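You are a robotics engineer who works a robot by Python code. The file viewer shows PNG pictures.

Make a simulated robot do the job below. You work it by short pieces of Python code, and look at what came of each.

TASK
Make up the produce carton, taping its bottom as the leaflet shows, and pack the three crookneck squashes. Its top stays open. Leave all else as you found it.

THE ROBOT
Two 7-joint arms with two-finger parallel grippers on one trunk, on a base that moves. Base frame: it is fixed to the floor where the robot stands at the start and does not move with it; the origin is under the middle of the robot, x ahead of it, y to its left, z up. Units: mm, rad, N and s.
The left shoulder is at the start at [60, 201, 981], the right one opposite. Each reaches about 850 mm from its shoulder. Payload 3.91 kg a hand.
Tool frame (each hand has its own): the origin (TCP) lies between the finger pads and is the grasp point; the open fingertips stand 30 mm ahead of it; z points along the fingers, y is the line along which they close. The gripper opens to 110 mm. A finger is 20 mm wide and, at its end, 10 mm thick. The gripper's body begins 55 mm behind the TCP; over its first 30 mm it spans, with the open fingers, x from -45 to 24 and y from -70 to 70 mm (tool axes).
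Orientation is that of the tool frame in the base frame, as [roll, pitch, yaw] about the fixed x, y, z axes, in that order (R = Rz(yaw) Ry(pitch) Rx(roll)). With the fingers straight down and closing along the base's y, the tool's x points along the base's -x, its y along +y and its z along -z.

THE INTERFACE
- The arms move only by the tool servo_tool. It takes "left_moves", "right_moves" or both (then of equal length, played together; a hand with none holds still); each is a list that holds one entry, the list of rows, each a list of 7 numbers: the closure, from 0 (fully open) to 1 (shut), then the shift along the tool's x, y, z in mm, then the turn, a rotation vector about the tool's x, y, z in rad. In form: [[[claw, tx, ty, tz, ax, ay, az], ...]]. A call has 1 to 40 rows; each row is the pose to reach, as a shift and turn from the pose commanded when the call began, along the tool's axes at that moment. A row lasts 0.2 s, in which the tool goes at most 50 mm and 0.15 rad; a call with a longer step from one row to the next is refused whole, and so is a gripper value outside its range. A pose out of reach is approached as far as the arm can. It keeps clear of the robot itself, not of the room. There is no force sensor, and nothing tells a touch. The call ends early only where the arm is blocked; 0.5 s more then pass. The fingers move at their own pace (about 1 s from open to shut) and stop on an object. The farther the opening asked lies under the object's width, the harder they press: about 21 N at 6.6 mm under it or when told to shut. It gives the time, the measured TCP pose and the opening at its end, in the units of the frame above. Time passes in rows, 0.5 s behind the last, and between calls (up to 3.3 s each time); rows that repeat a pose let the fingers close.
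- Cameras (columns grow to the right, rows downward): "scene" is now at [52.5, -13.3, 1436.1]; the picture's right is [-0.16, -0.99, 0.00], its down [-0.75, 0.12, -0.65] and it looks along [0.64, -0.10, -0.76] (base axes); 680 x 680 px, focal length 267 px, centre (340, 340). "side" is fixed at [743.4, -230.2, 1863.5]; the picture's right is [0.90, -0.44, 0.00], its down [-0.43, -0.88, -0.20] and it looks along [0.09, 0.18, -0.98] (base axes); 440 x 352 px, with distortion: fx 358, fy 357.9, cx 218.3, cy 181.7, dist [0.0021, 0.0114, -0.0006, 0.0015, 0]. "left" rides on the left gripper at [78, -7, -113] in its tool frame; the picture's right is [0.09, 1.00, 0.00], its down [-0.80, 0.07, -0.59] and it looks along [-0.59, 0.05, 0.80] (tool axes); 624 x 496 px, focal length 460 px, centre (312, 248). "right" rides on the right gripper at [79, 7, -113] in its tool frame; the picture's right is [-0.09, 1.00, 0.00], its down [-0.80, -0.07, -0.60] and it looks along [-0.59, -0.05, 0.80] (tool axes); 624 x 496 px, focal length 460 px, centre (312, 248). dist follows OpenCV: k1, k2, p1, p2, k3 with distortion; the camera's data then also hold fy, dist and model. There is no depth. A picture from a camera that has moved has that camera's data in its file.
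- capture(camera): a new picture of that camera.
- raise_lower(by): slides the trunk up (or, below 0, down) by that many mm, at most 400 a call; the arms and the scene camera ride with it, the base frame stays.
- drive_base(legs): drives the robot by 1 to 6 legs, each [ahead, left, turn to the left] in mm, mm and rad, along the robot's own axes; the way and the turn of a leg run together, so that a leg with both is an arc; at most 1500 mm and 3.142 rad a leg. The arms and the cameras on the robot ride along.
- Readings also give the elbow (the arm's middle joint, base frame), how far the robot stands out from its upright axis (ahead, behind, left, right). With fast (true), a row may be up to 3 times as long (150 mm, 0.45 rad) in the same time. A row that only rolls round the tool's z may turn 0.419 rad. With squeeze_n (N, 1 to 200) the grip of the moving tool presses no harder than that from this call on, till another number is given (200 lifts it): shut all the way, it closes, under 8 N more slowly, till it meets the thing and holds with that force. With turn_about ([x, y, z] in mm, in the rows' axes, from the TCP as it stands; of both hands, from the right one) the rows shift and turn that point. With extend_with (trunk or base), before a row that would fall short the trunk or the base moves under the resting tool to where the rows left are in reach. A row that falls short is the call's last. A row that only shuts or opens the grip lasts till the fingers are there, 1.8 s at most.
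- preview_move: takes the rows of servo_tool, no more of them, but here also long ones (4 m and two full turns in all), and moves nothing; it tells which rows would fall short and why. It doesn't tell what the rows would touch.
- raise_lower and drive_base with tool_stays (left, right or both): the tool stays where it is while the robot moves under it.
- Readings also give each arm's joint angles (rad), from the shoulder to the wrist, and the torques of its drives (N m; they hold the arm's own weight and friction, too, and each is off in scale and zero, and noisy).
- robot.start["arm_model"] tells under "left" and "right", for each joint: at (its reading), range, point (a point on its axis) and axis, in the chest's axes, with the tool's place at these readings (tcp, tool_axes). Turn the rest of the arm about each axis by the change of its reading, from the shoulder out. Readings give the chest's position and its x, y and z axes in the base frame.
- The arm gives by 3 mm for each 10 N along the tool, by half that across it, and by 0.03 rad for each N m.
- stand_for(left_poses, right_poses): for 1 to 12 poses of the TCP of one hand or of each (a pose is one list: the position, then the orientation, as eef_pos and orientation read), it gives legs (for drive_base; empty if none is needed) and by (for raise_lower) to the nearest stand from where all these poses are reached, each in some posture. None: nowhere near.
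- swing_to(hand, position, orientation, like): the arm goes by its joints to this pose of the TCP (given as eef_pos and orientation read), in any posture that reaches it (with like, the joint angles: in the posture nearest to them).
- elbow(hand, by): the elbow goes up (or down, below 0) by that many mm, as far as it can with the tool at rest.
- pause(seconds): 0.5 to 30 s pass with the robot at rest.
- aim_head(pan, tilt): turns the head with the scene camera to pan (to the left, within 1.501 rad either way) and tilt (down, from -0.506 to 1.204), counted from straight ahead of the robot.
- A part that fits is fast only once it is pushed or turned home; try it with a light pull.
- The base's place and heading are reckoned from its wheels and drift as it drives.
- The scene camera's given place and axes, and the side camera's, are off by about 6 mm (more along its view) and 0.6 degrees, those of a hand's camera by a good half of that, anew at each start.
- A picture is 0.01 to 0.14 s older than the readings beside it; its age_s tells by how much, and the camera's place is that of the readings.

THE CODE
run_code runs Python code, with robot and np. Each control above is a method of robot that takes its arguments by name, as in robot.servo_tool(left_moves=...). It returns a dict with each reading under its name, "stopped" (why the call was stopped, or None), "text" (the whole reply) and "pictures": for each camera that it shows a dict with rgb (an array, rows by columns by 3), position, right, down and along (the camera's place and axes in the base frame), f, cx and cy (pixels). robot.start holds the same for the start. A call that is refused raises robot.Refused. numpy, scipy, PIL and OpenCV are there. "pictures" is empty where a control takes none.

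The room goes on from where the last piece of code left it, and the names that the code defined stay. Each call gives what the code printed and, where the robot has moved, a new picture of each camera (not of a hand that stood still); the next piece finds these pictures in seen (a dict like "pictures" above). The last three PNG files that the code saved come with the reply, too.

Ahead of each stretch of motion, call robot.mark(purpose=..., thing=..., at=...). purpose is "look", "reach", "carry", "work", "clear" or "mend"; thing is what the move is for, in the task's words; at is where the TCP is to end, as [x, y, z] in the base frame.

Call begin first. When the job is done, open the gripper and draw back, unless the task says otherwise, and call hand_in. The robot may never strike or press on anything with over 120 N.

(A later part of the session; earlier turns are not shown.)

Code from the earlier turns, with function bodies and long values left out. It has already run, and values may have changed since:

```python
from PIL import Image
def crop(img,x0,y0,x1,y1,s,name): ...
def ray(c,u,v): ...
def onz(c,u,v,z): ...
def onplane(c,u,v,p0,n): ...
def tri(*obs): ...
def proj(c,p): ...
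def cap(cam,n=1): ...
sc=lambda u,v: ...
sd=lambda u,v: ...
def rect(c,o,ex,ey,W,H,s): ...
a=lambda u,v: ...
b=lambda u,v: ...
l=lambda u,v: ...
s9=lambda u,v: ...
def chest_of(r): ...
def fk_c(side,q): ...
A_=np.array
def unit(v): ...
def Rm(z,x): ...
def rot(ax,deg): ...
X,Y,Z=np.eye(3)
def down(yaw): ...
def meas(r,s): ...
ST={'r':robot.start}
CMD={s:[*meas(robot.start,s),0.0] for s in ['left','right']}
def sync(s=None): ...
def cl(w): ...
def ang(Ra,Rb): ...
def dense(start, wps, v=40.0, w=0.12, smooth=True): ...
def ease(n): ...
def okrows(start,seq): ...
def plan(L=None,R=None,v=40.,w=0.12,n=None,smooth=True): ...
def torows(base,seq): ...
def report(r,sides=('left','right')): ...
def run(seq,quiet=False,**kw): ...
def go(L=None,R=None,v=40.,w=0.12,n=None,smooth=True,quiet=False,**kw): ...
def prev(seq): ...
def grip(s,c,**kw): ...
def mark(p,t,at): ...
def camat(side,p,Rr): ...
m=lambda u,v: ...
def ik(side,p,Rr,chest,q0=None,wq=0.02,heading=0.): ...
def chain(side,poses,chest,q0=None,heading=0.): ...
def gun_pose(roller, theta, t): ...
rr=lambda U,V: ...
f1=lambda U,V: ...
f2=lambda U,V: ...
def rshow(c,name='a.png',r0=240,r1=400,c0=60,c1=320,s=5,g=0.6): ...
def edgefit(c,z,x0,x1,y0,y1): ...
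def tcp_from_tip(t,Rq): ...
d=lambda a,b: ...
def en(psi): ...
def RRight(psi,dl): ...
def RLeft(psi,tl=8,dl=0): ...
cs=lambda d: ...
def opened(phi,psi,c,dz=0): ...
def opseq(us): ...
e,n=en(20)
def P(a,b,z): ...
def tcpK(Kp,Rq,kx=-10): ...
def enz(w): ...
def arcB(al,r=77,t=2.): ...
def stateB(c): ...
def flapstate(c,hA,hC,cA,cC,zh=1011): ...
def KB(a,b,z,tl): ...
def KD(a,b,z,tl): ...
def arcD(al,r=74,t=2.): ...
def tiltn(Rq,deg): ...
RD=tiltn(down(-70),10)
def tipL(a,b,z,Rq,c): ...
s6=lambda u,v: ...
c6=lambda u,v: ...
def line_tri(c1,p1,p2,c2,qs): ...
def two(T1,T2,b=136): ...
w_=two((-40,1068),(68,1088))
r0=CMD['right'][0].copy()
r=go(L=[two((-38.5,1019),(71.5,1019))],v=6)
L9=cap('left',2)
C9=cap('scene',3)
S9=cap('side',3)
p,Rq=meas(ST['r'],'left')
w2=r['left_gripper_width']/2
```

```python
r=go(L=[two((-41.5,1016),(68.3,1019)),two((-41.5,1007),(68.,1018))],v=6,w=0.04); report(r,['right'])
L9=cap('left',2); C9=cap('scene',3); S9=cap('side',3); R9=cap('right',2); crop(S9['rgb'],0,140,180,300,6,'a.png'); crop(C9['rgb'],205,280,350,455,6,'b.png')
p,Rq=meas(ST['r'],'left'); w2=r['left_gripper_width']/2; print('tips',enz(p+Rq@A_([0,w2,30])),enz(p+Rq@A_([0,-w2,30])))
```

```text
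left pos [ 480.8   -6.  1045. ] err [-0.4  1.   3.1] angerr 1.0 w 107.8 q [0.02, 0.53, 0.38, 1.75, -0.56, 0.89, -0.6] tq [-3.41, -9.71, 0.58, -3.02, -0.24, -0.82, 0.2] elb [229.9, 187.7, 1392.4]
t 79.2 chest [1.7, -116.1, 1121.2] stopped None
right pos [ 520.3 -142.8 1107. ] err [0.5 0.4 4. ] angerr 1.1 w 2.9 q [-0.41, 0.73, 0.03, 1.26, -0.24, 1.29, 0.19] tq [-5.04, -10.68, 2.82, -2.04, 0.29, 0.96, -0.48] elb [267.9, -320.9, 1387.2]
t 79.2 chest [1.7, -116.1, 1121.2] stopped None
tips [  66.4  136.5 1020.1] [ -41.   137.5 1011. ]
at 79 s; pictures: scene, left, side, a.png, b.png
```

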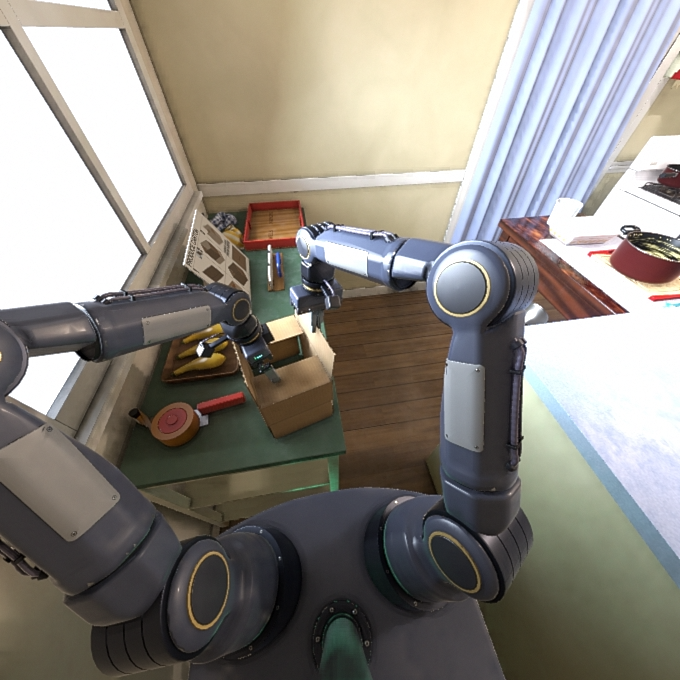

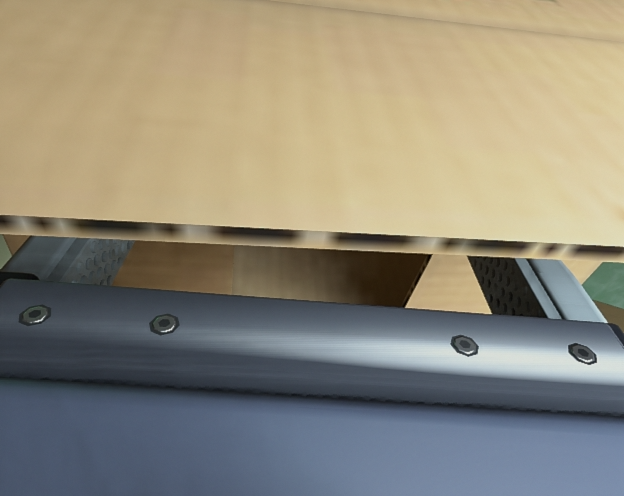

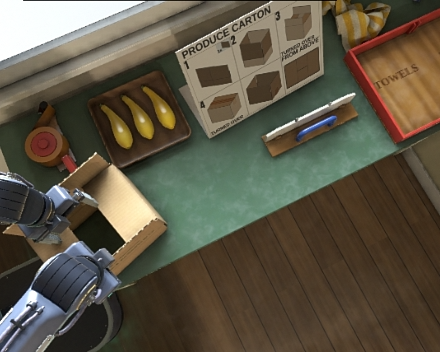

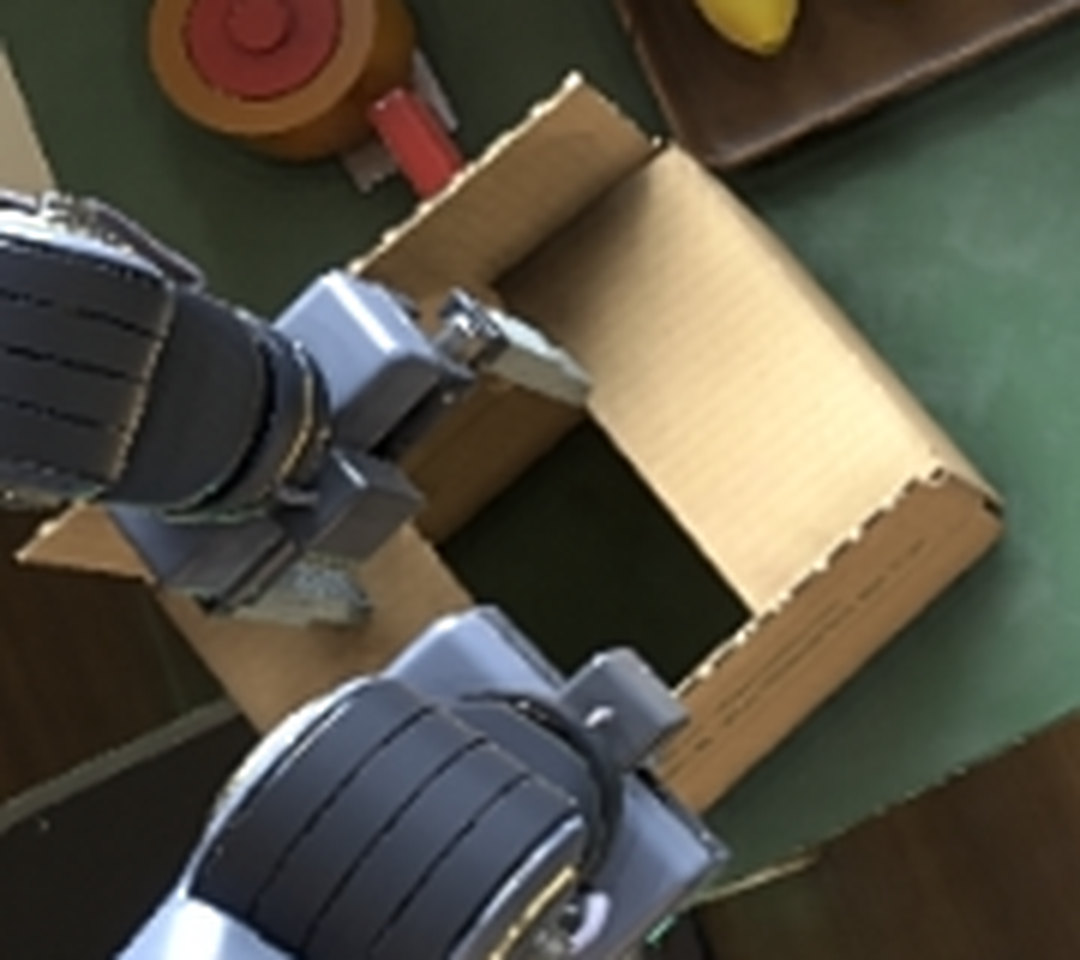

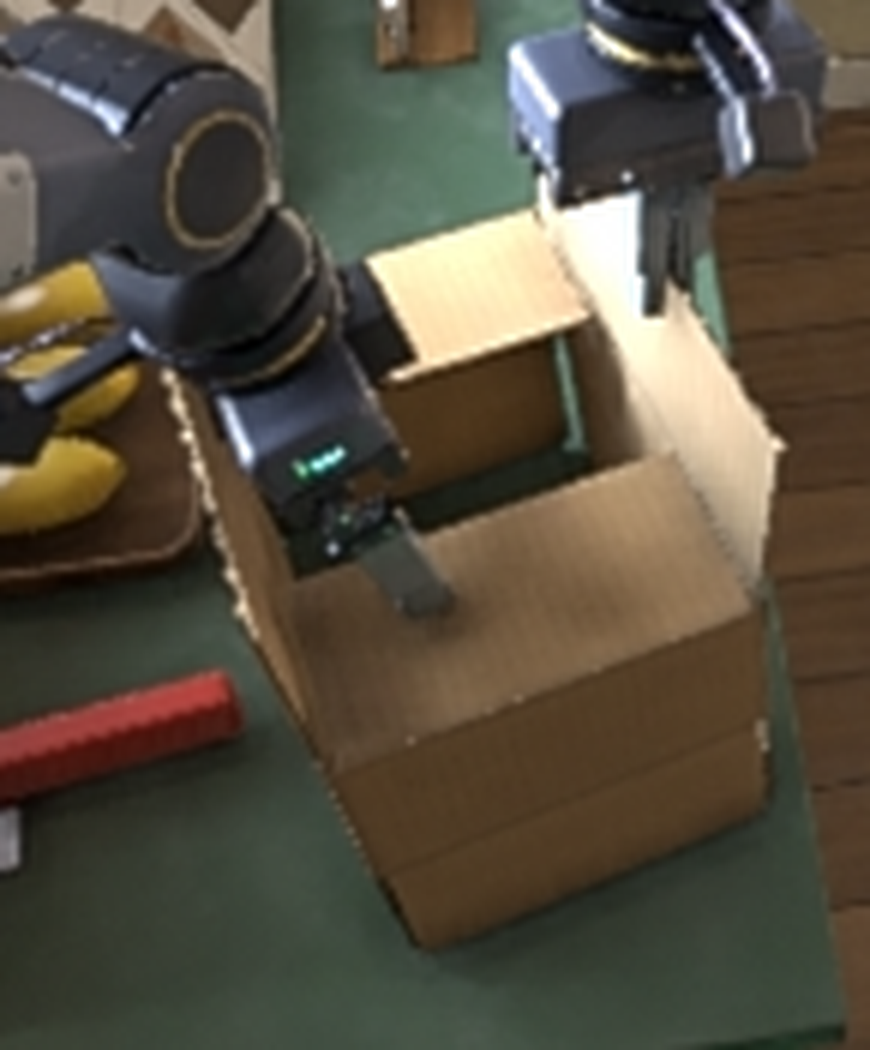

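```python
O=P(19,100.1,0); psi=17.7; e,n=en(psi); print(O)
def RQ(beta,te=0): # wrist toward -n by beta, toward +e by te
    return rot(n,te)@RRight(psi,beta)
def arcC(al,beta,a=75,r=76,t=2.5,wd=26,te=0,dz=0):
    a_=np.radians(al); Rq=RQ(beta,te)
    Q=P(a,-89+r*np.sin(a_)-t*np.cos(a_),1015+r*np.cos(a_)+t*np.sin(a_)+dz)
    return (Q-Rq[:,2]*30+Rq[:,1]*wd/2,Rq,cl(wd))
print(RQ(0,10)[:,2]@e)
r0=CMD['right'][0].copy(); r0[2]=1108
mark('work','produce carton',arcC(55,35)[0])
seq=plan(R=[(r0,RQ(6.3),cl(22)),arcC(-10,15,a=15),arcC(-9,26,a=75),arcC(0,30),arcC(14,34),arcC(28,35),arcC(42,35),arcC(56,35)],v=20,w=0.1)
prev(seq); r=run(seq); report(r,['left'])
L9=cap('left',2); C9=cap('scene',3); S9=cap('side',3); R9=cap('right',2); crop(S9['rgb'],0,140,180,300,6,'a.png'); crop(C9['rgb'],205,280,350,455,6,'b.png')
```

```text
[503.4 -42.6   0. ]
-0.17364817766693033
every row is in reach
right pos [ 585.9  -51.1 1094.5] err [0.7 1.1 2.9] angerr 0.4 w 26.3 q [-0.25, 1.05, 0.22, 0.81, 0.1, 1.36, 0.07] tq [-6.86, -14.22, 3.62, -3.25, 0.65, 0.37, -0.02] elb [341.7, -307.8, 1304.0]
t 82.0 chest [2.1, -116.0, 1121.3] stopped None
left pos [ 480.1   -6.1 1042.7] err [-1.1  0.9  0.8] angerr 0.5 w 109.5 q [0.02, 0.53, 0.37, 1.77, -0.58, 0.88, -0.59] tq [-4.29, -10.93, 2.5, -4.56, 0.18, -0.97, 0.11] elb [229.9, 188.2, 1394.6]
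t 82.0 chest [2.1, -116.0, 1121.3] stopped None
at 82 s; pictures: scene, right, side, a.png, b.png
```

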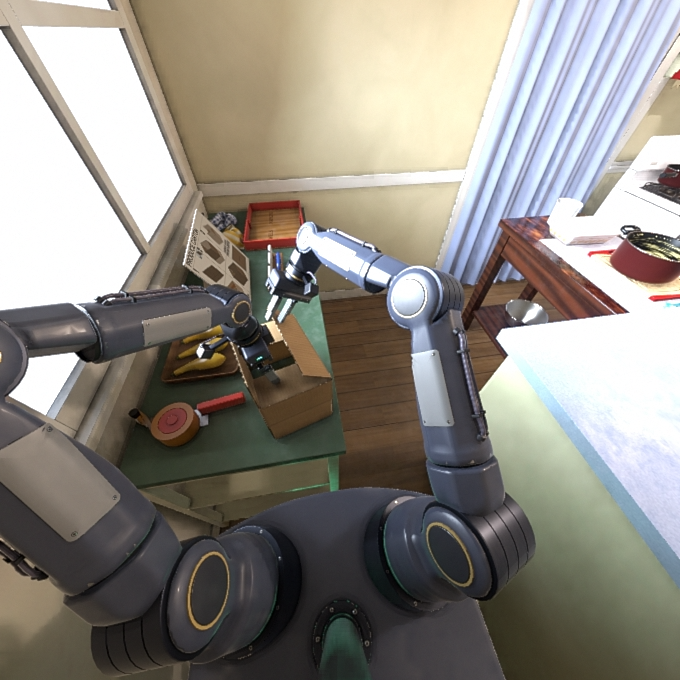

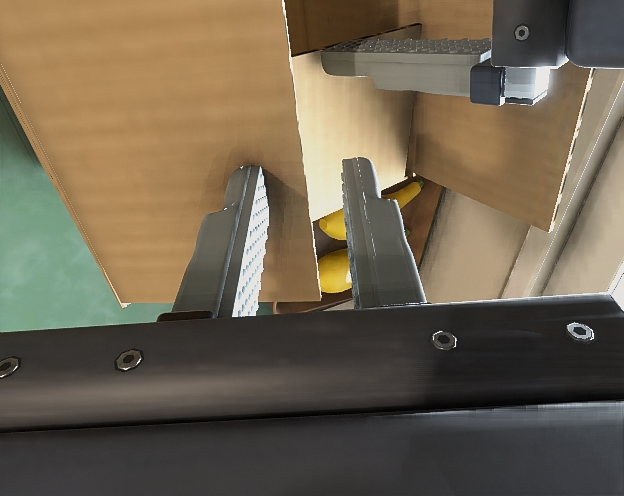

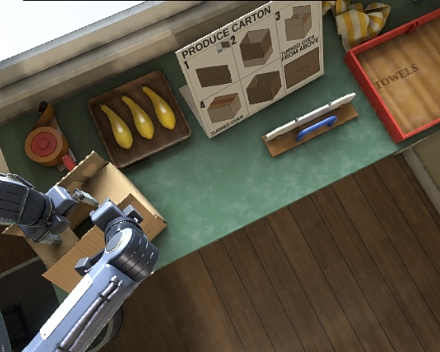

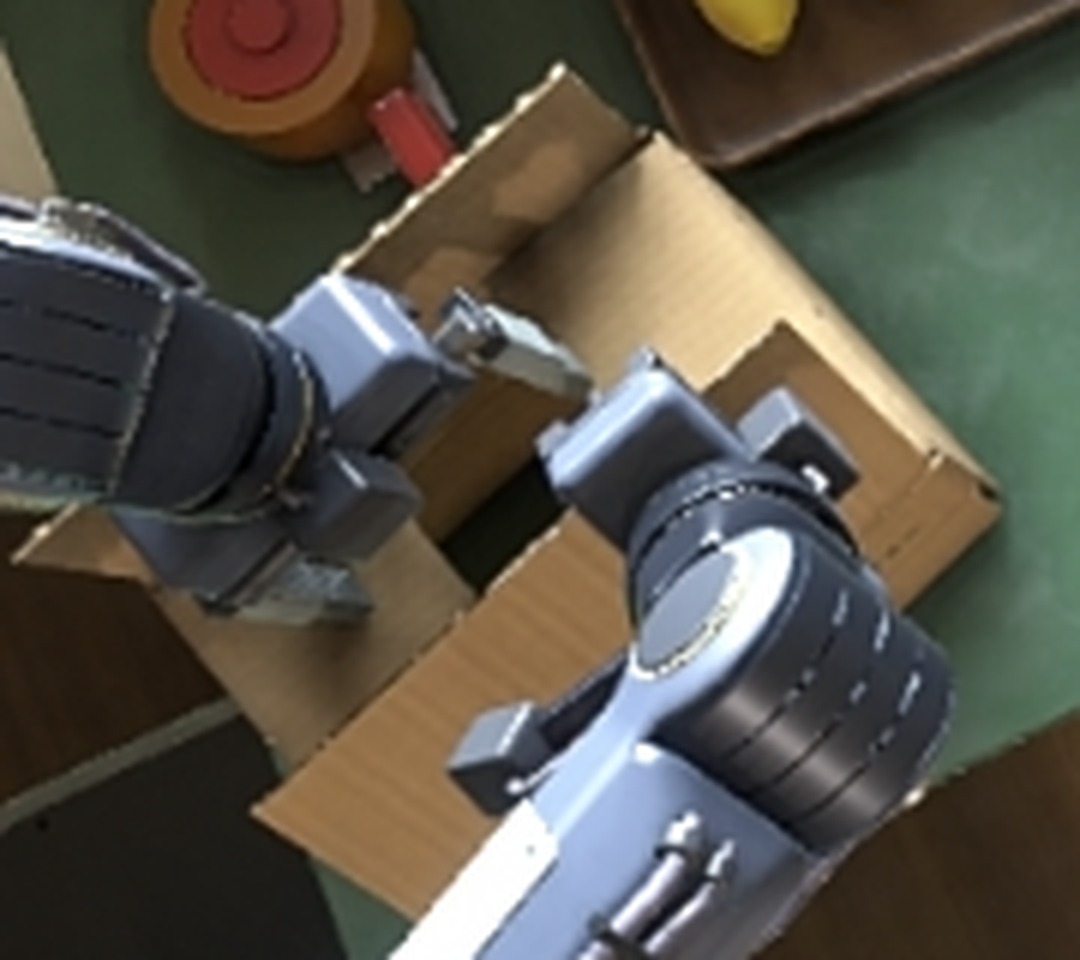

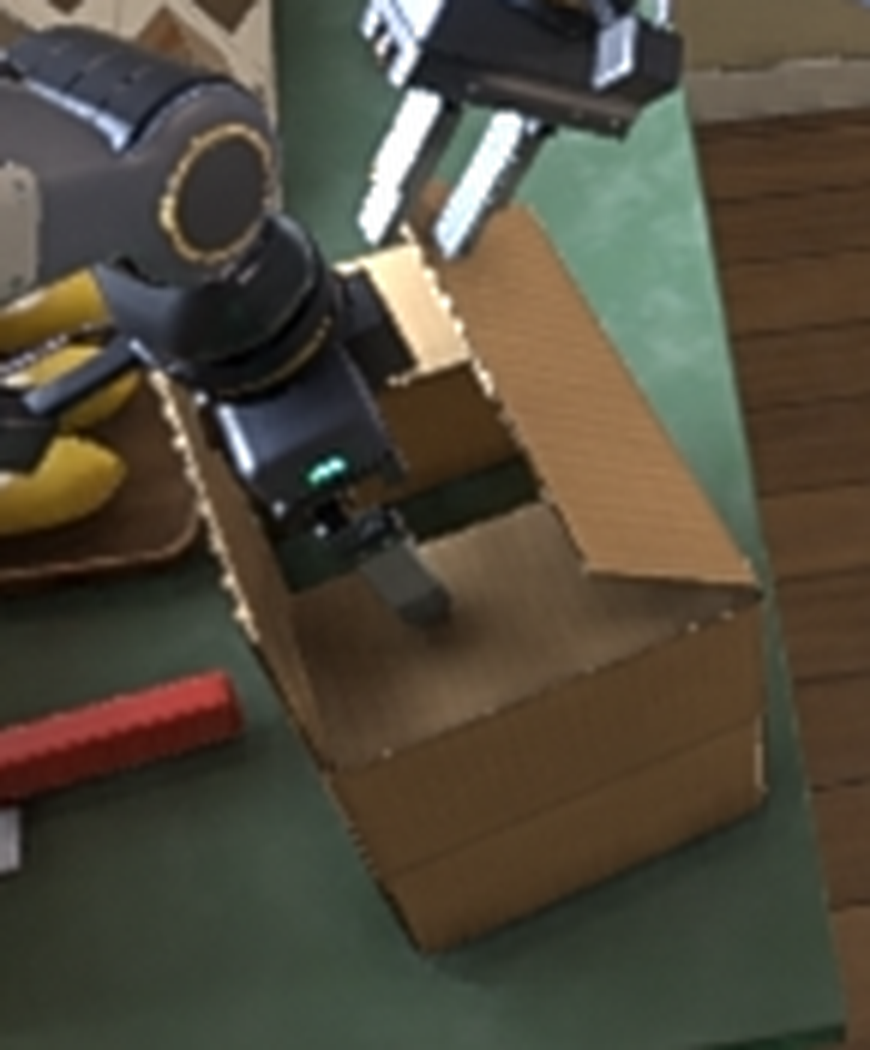

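```python
O=O+2.5*n; psi=18.8; e,n=en(psi)
def RA(beta): return tiltn(down(psi-90),beta)
def arcA(al,beta=40,a=-25,r=72,dz=0):
    a_=np.radians(al); t=1.5+8.5*abs(np.sin(np.radians(al-(90-beta)))); Rq=RA(beta)
    return tipL(a,89-r*np.sin(a_)+t*np.cos(a_),1015+r*np.cos(a_)+t*np.sin(a_)+dz,Rq,1.0)
mark('reach','produce carton',arcA(-8,35,r=78)[0])
lp,lR=CMD['left'][0].copy(),CMD['left'][1].copy()
seq=plan(L=[(lp+Z*8,lR,0.0),tipL(-6,38,1070,RA(10),0.3),tipL(-12,60,1118,RA(18),0.75),tipL(-22,105,1120,RA(30),1.0),arcA(-14,35,r=80)],R=[arcC(65,38),arcC(65,38),arcC(65,38)],v=30)
k=len(seq['right']); seq['right']=[dense(CMD['right'],[arcC(65,38)])[0](min(1,(i+1)/2)) for i in range(k)]
prev(seq); r=run(seq)
L9=cap('left',2); C9=cap('scene',3); S9=cap('side',3); R9=cap('right',2); crop(S9['rgb'],0,140,180,300,6,'a.png'); crop(C9['rgb'],205,280,350,455,6,'b.png')
```

```text
every row is in reach
left pos [ 436.    78.9 1112.9] err [ 0.4 -0.3 -2. ] angerr 0.4 w 0.0 q [0.57, 0.21, 0.51, 1.87, 0.18, 0.92, -1.46] tq [-3.47, -10.99, 2.35, -5.79, 0.49, -0.35, 0.1] elb [117.6, 233.2, 1417.4]
right pos [ 583.3  -42.5 1085.2] err [0.2 1.4 4.2] angerr 0.2 w 26.0 q [-0.23, 1.08, 0.25, 0.82, 0.12, 1.35, 0.03] tq [-5.97, -14.91, 2.75, -3.97, 0.27, -0.26, -0.05] elb [352.5, -310.3, 1291.3]
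t 84.9 chest [1.8, -115.9, 1121.3] stopped None
at 85 s; pictures: scene, right, left, side, a.png, b.png
```

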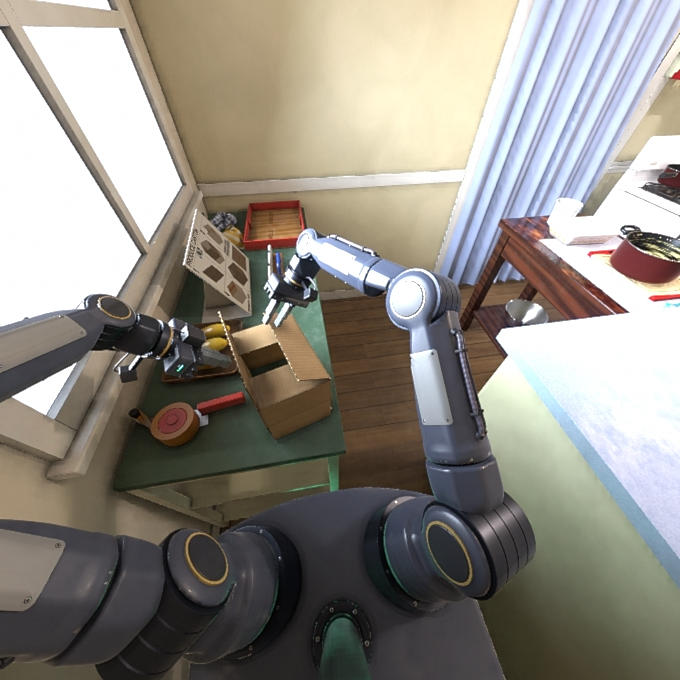

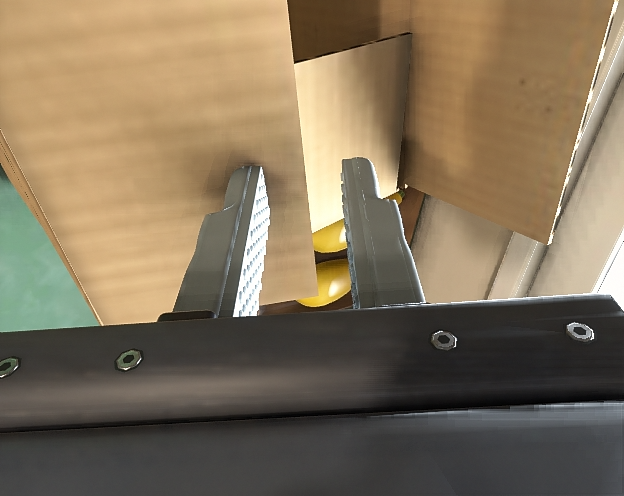

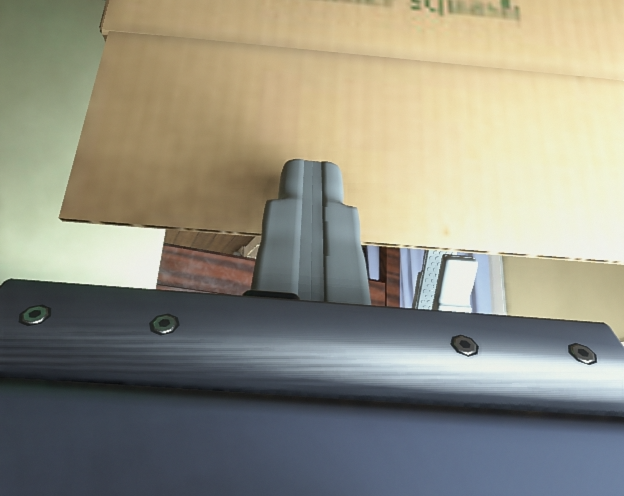

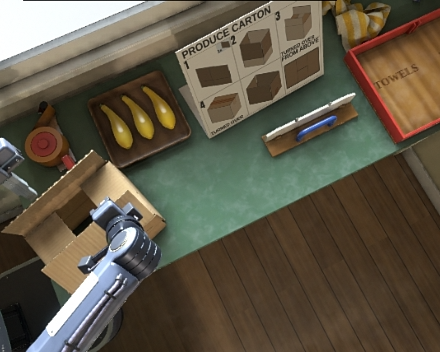

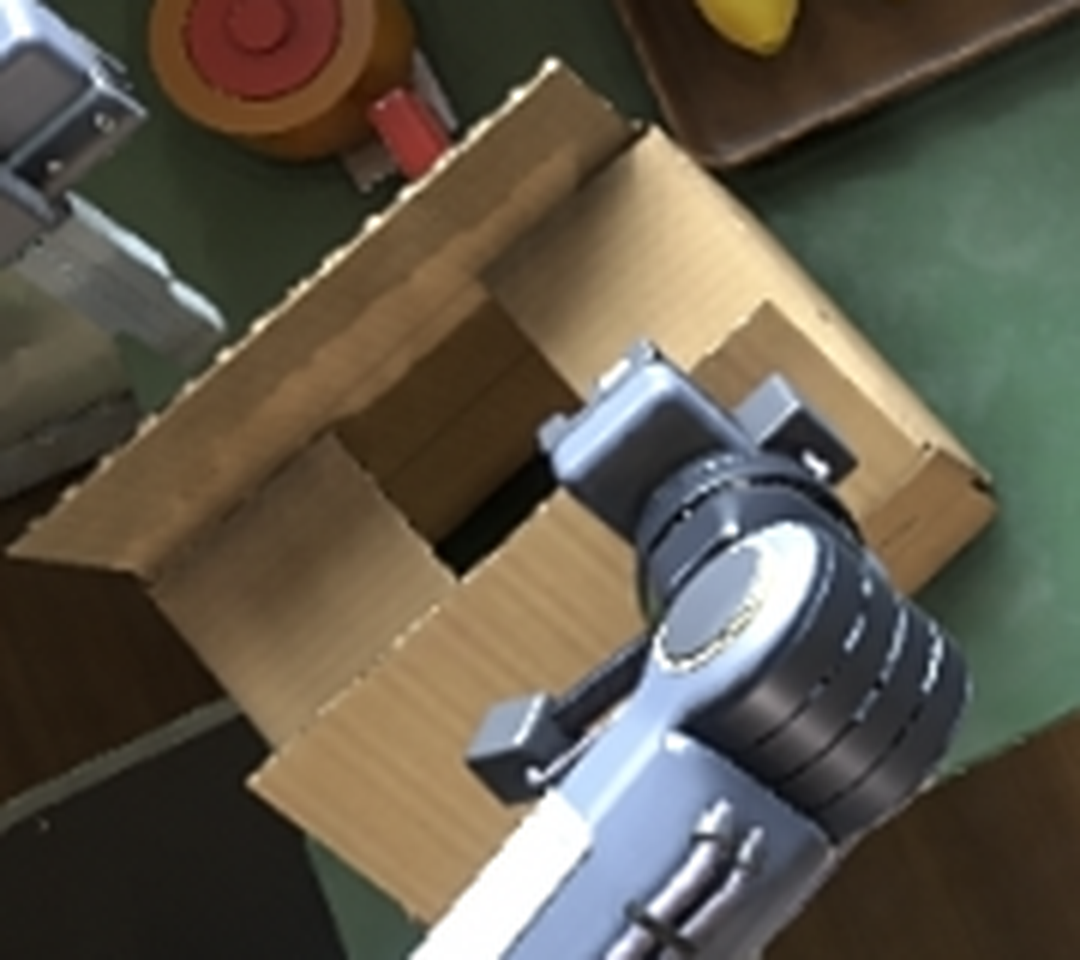

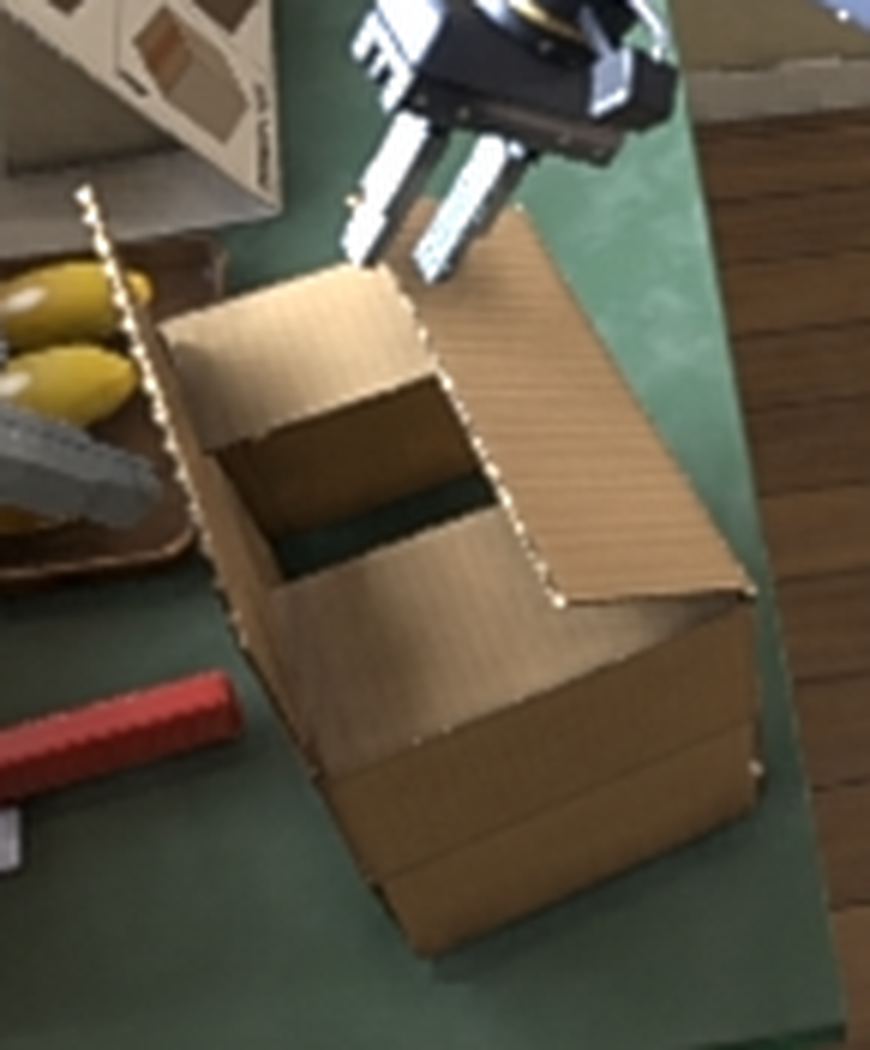

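```python
print('A hinge near',enz(tri((L9,105,34),s6(140,575),c6(318,772))[0]),'A top near',enz(tri((L9,60,218),s6(8,552),c6(240,640))[0]))
print('A top far',enz(tri((R9,549,243),s6(553,60),c6(84,188))[0]),'A hinge far',enz(tri((R9,408,187),s6(640,122))[0]))
print('C top near',enz(tri(s6(247,783),c6(560,603))[0]),'C top far',enz(tri((R9,318,296),s6(766,300),c6(352,200))[0]),'C hinge far',enz(tri((R9,103,328),s6(928,445),c6(520,207))[0]))
print('A hinge line',[enz(onz(L9,u,v,1015)) for u,v in [(105,34),(600,77)]])
```

```text
A hinge near [-122.8   95.6 1013.9] A top near [-119.5   98.5 1103.5]
A top far [ 132.4   98.2 1104.5] A hinge far [ 134.6   94.6 1017.2]
C top near [-128.4   -8.8 1064.7] C top far [ 124.7   -8.6 1060.9] C hinge far [ 126.7  -84.9 1017.7]
A hinge line [array([-117.7,   99. , 1015. ]), array([ 102.1,  100.6, 1015. ])]
at 85 s; pictures: none, as the robot has not moved
```

```python
O=O+5.5*n+3*e
wp=[arcA(-2,36,a=-27,r=77),arcA(12,38,a=-27,r=74),arcA(26,40,a=-27,r=72),arcA(42,42,a=-27),arcA(58,44,a=-28),arcA(74,45,a=-31),arcA(90,45,a=-34,dz=-2)]
mark('work','produce carton',wp[-1][0])
seq=plan(L=wp,v=18); prev(seq); r=run(seq); report(r,['right'])
L9=cap('left',2); C9=cap('scene',3); S9=cap('side',3); R9=cap('right',2); crop(S9['rgb'],0,140,180,300,6,'a.png'); crop(C9['rgb'],205,280,350,455,6,'b.png')
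```

```text
every row is in reach
left pos [ 460.5   -7.5 1041.6] err [ 1.3  1.4 -0.1] angerr 0.4 w 0.0 q [0.55, 0.5, 0.62, 1.97, 0.25, 0.53, -1.52] tq [-4.55, -10.35, 2.74, -1.97, 0.26, 0.27, 0.06] elb [197.0, 265.9, 1371.5]
t 87.4 chest [2.2, -115.8, 1121.3] stopped None
right pos [ 582.   -44.1 1084. ] err [-1.1 -0.2  3. ] angerr 0.1 w 26.4 q [-0.23, 1.08, 0.25, 0.82, 0.12, 1.35, 0.04] tq [-6.97, -15.5, 3.86, -4.43, 0.8, -0.11, -0.04] elb [352.5, -310.3, 1291.3]
t 87.4 chest [2.2, -115.8, 1121.3] stopped None
at 87 s; pictures: scene, left, side, a.png, b.png
```

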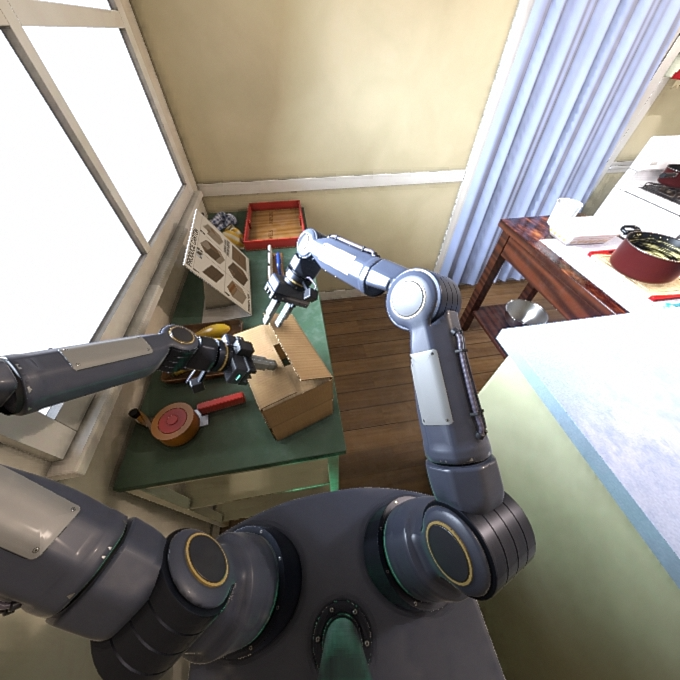

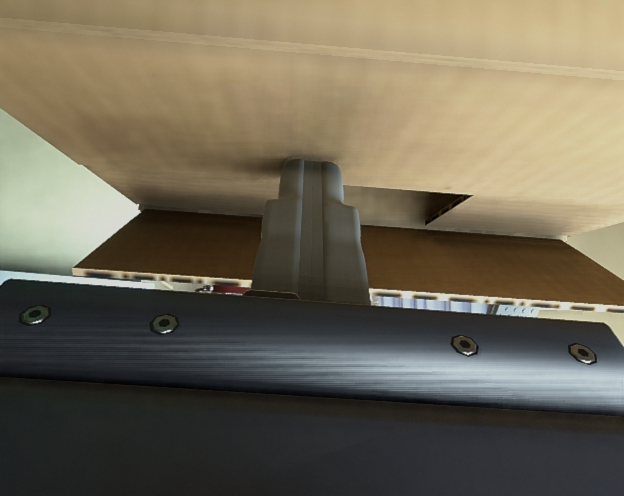

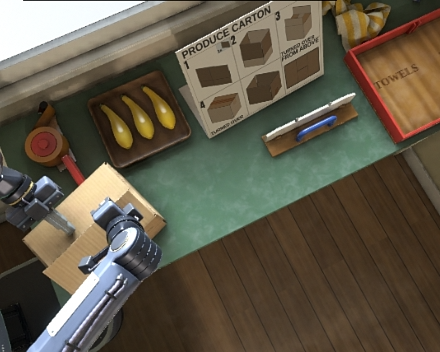

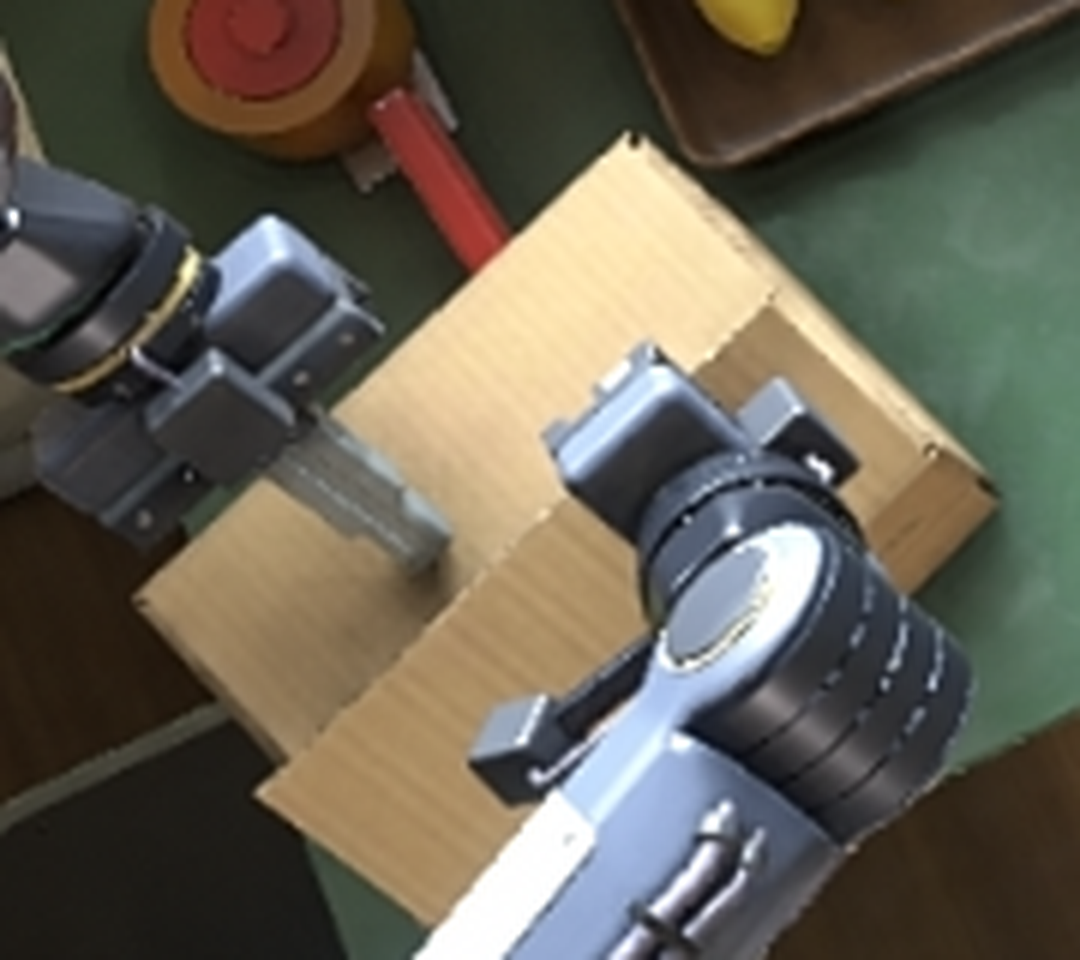

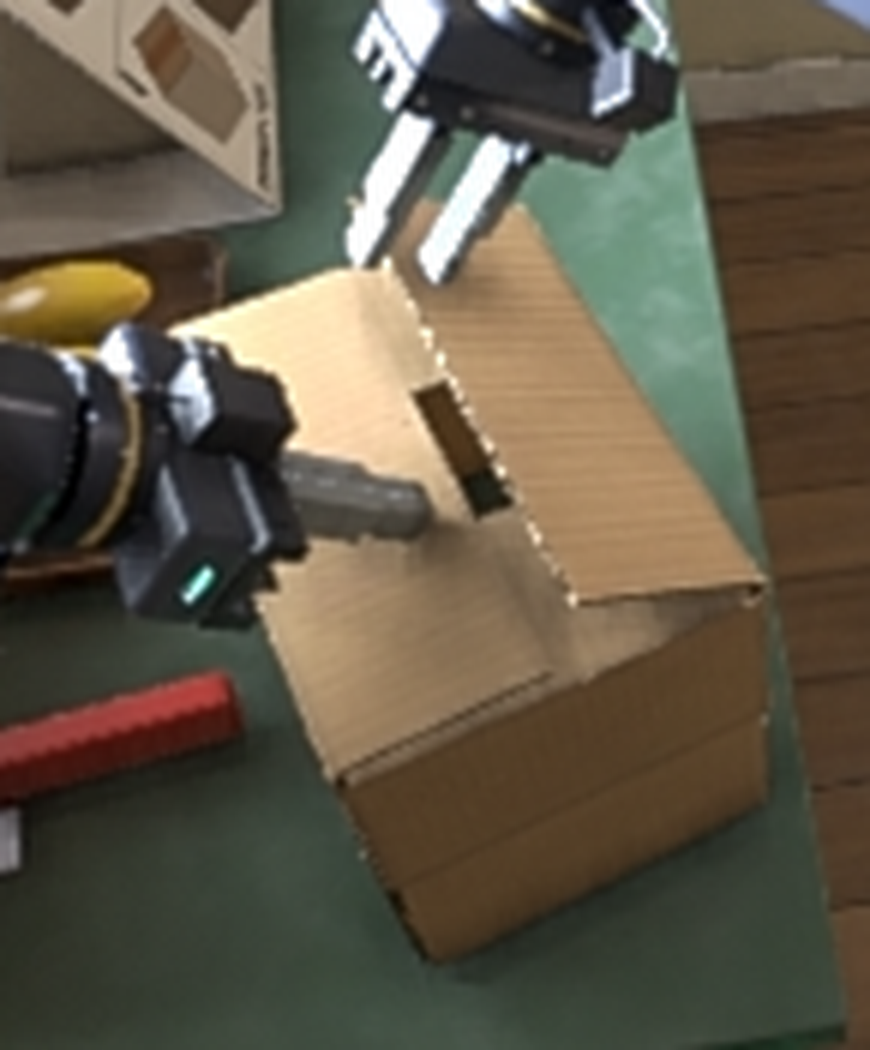

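```python
im=R9['rgb'].astype(float); Image.fromarray(im[0:320,150:560].astype(np.uint8)).resize((1230,960),Image.LANCZOS).save('c.png')
for nm,u,v,z in [('A corner near',548,675,1018),('A hinge near',332,783,1018),('C hinge near',765,580,1018),('A edge',413,390,1018),('A edge',476,518,1018),('C hinge far',520,207,1018)]:
    print(nm,enz(onz(*c6(u,v),z+3)))
for nm,u,v,z in [('A hinge near',135,598,1018),('A hinge far',630,131,1018),('C hinge far',930,447,1018)]:
    print(nm,enz(onz(*s6(u,v),z+5)))
p,Rq=meas(ST['r'],'right'); print('Q',enz(p+Rq@A_([0,-13,30])))
print('A edge L',[enz(onz(L9,u,v,1018)) for u,v in [(345,186),(473,195),(80,166)]])
```

```text
A corner near [-131.3   -2.9 1021. ]
A hinge near [-136.    85.3 1021. ]
C hinge near [-131.9  -97.8 1021. ]
A edge [  32.4   -3.4 1021. ]
A edge [ -47.3   -4.  1021. ]
C hinge far [ 121.2  -89.1 1021. ]
A hinge near [-133.7   82.6 1023. ]
A hinge far [ 125.2   88.5 1023. ]
C hinge far [ 124.3  -91.1 1023. ]
Q [  70.9  -26.5 1052.4]
A edge L [array([ -19.5,    9.5, 1018. ]), array([  28.7,   10.4, 1018. ]), array([-115.5,    9.5, 1018. ])]
at 87 s; pictures: c.png
```

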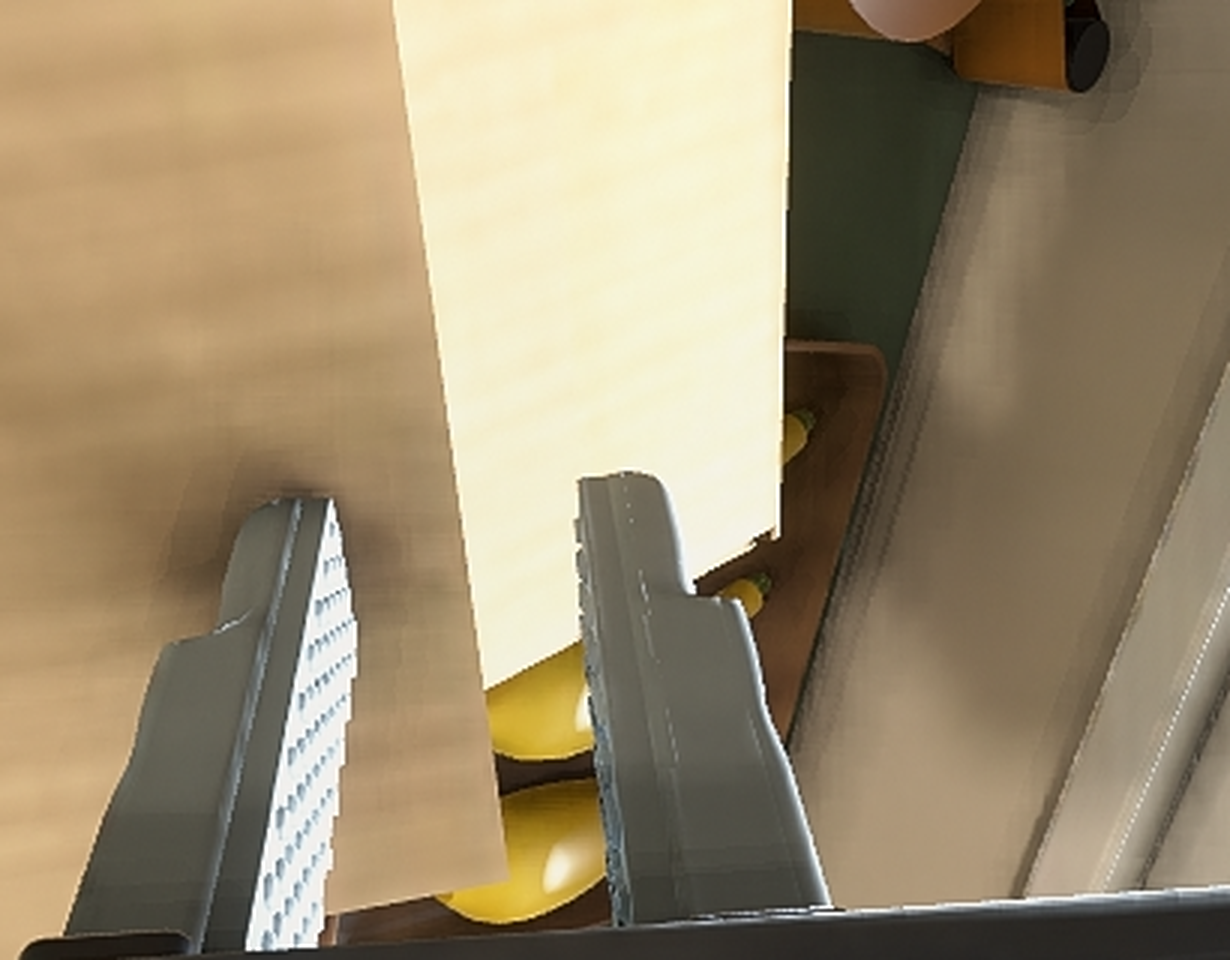

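```python
O=O-3.7*n-5*e; psi=20.0; e,n=en(psi); print(O)
wp=[arcC(70,26,a=76,r=74,wd=30),arcC(80,12,a=76,r=74,wd=30),arcC(88,2,a=76,r=74,wd=30,dz=-2),arcC(90,0,a=76,r=74,wd=30,dz=-7)]
mark('work','produce carton',wp[-1][0])
seq=plan(R=wp,v=12,w=0.1); prev(seq); r=run(seq); report(r,['left'])
p,Rq=meas(r,'right'); print('tips',enz(p+Rq@A_([0,-15,30])),enz(p+Rq@A_([0,15,30])))
L9=cap('left',2); C9=cap('scene',3); S9=cap('side',3); R9=cap('right',2); crop(S9['rgb'],0,140,180,300,6,'a.png'); crop(C9['rgb'],205,280,350,455,6,'b.png')
```

```text
[500.2 -39.2   0. ]
every row is in reach
right pos [ 571.5  -10.2 1044.2] err [-0.1  3.   3.7] angerr 0.1 w 30.5 q [-0.59, 1.2, -0.05, 0.72, -0.25, 1.42, 0.29] tq [-5.26, -15.7, 1.05, -4.13, 0.09, 0.13, 0.0] elb [319.9, -195.9, 1298.4]
t 89.4 chest [2.0, -116.4, 1120.9] stopped None
left pos [ 460.1   -7.7 1041.2] err [ 0.9  1.2 -0.5] angerr 0.3 w 0.0 q [0.55, 0.5, 0.62, 1.97, 0.25, 0.52, -1.51] tq [-3.66, -10.81, 2.77, -2.38, 0.22, 0.1, 0.05] elb [198.5, 264.6, 1371.3]
t 89.4 chest [2.0, -116.4, 1120.9] stopped None
tips [  76.9  -12.1 1014.2] [  76.9   17.9 1014.2]
at 89 s; pictures: scene, right, side, a.png, b.png
```

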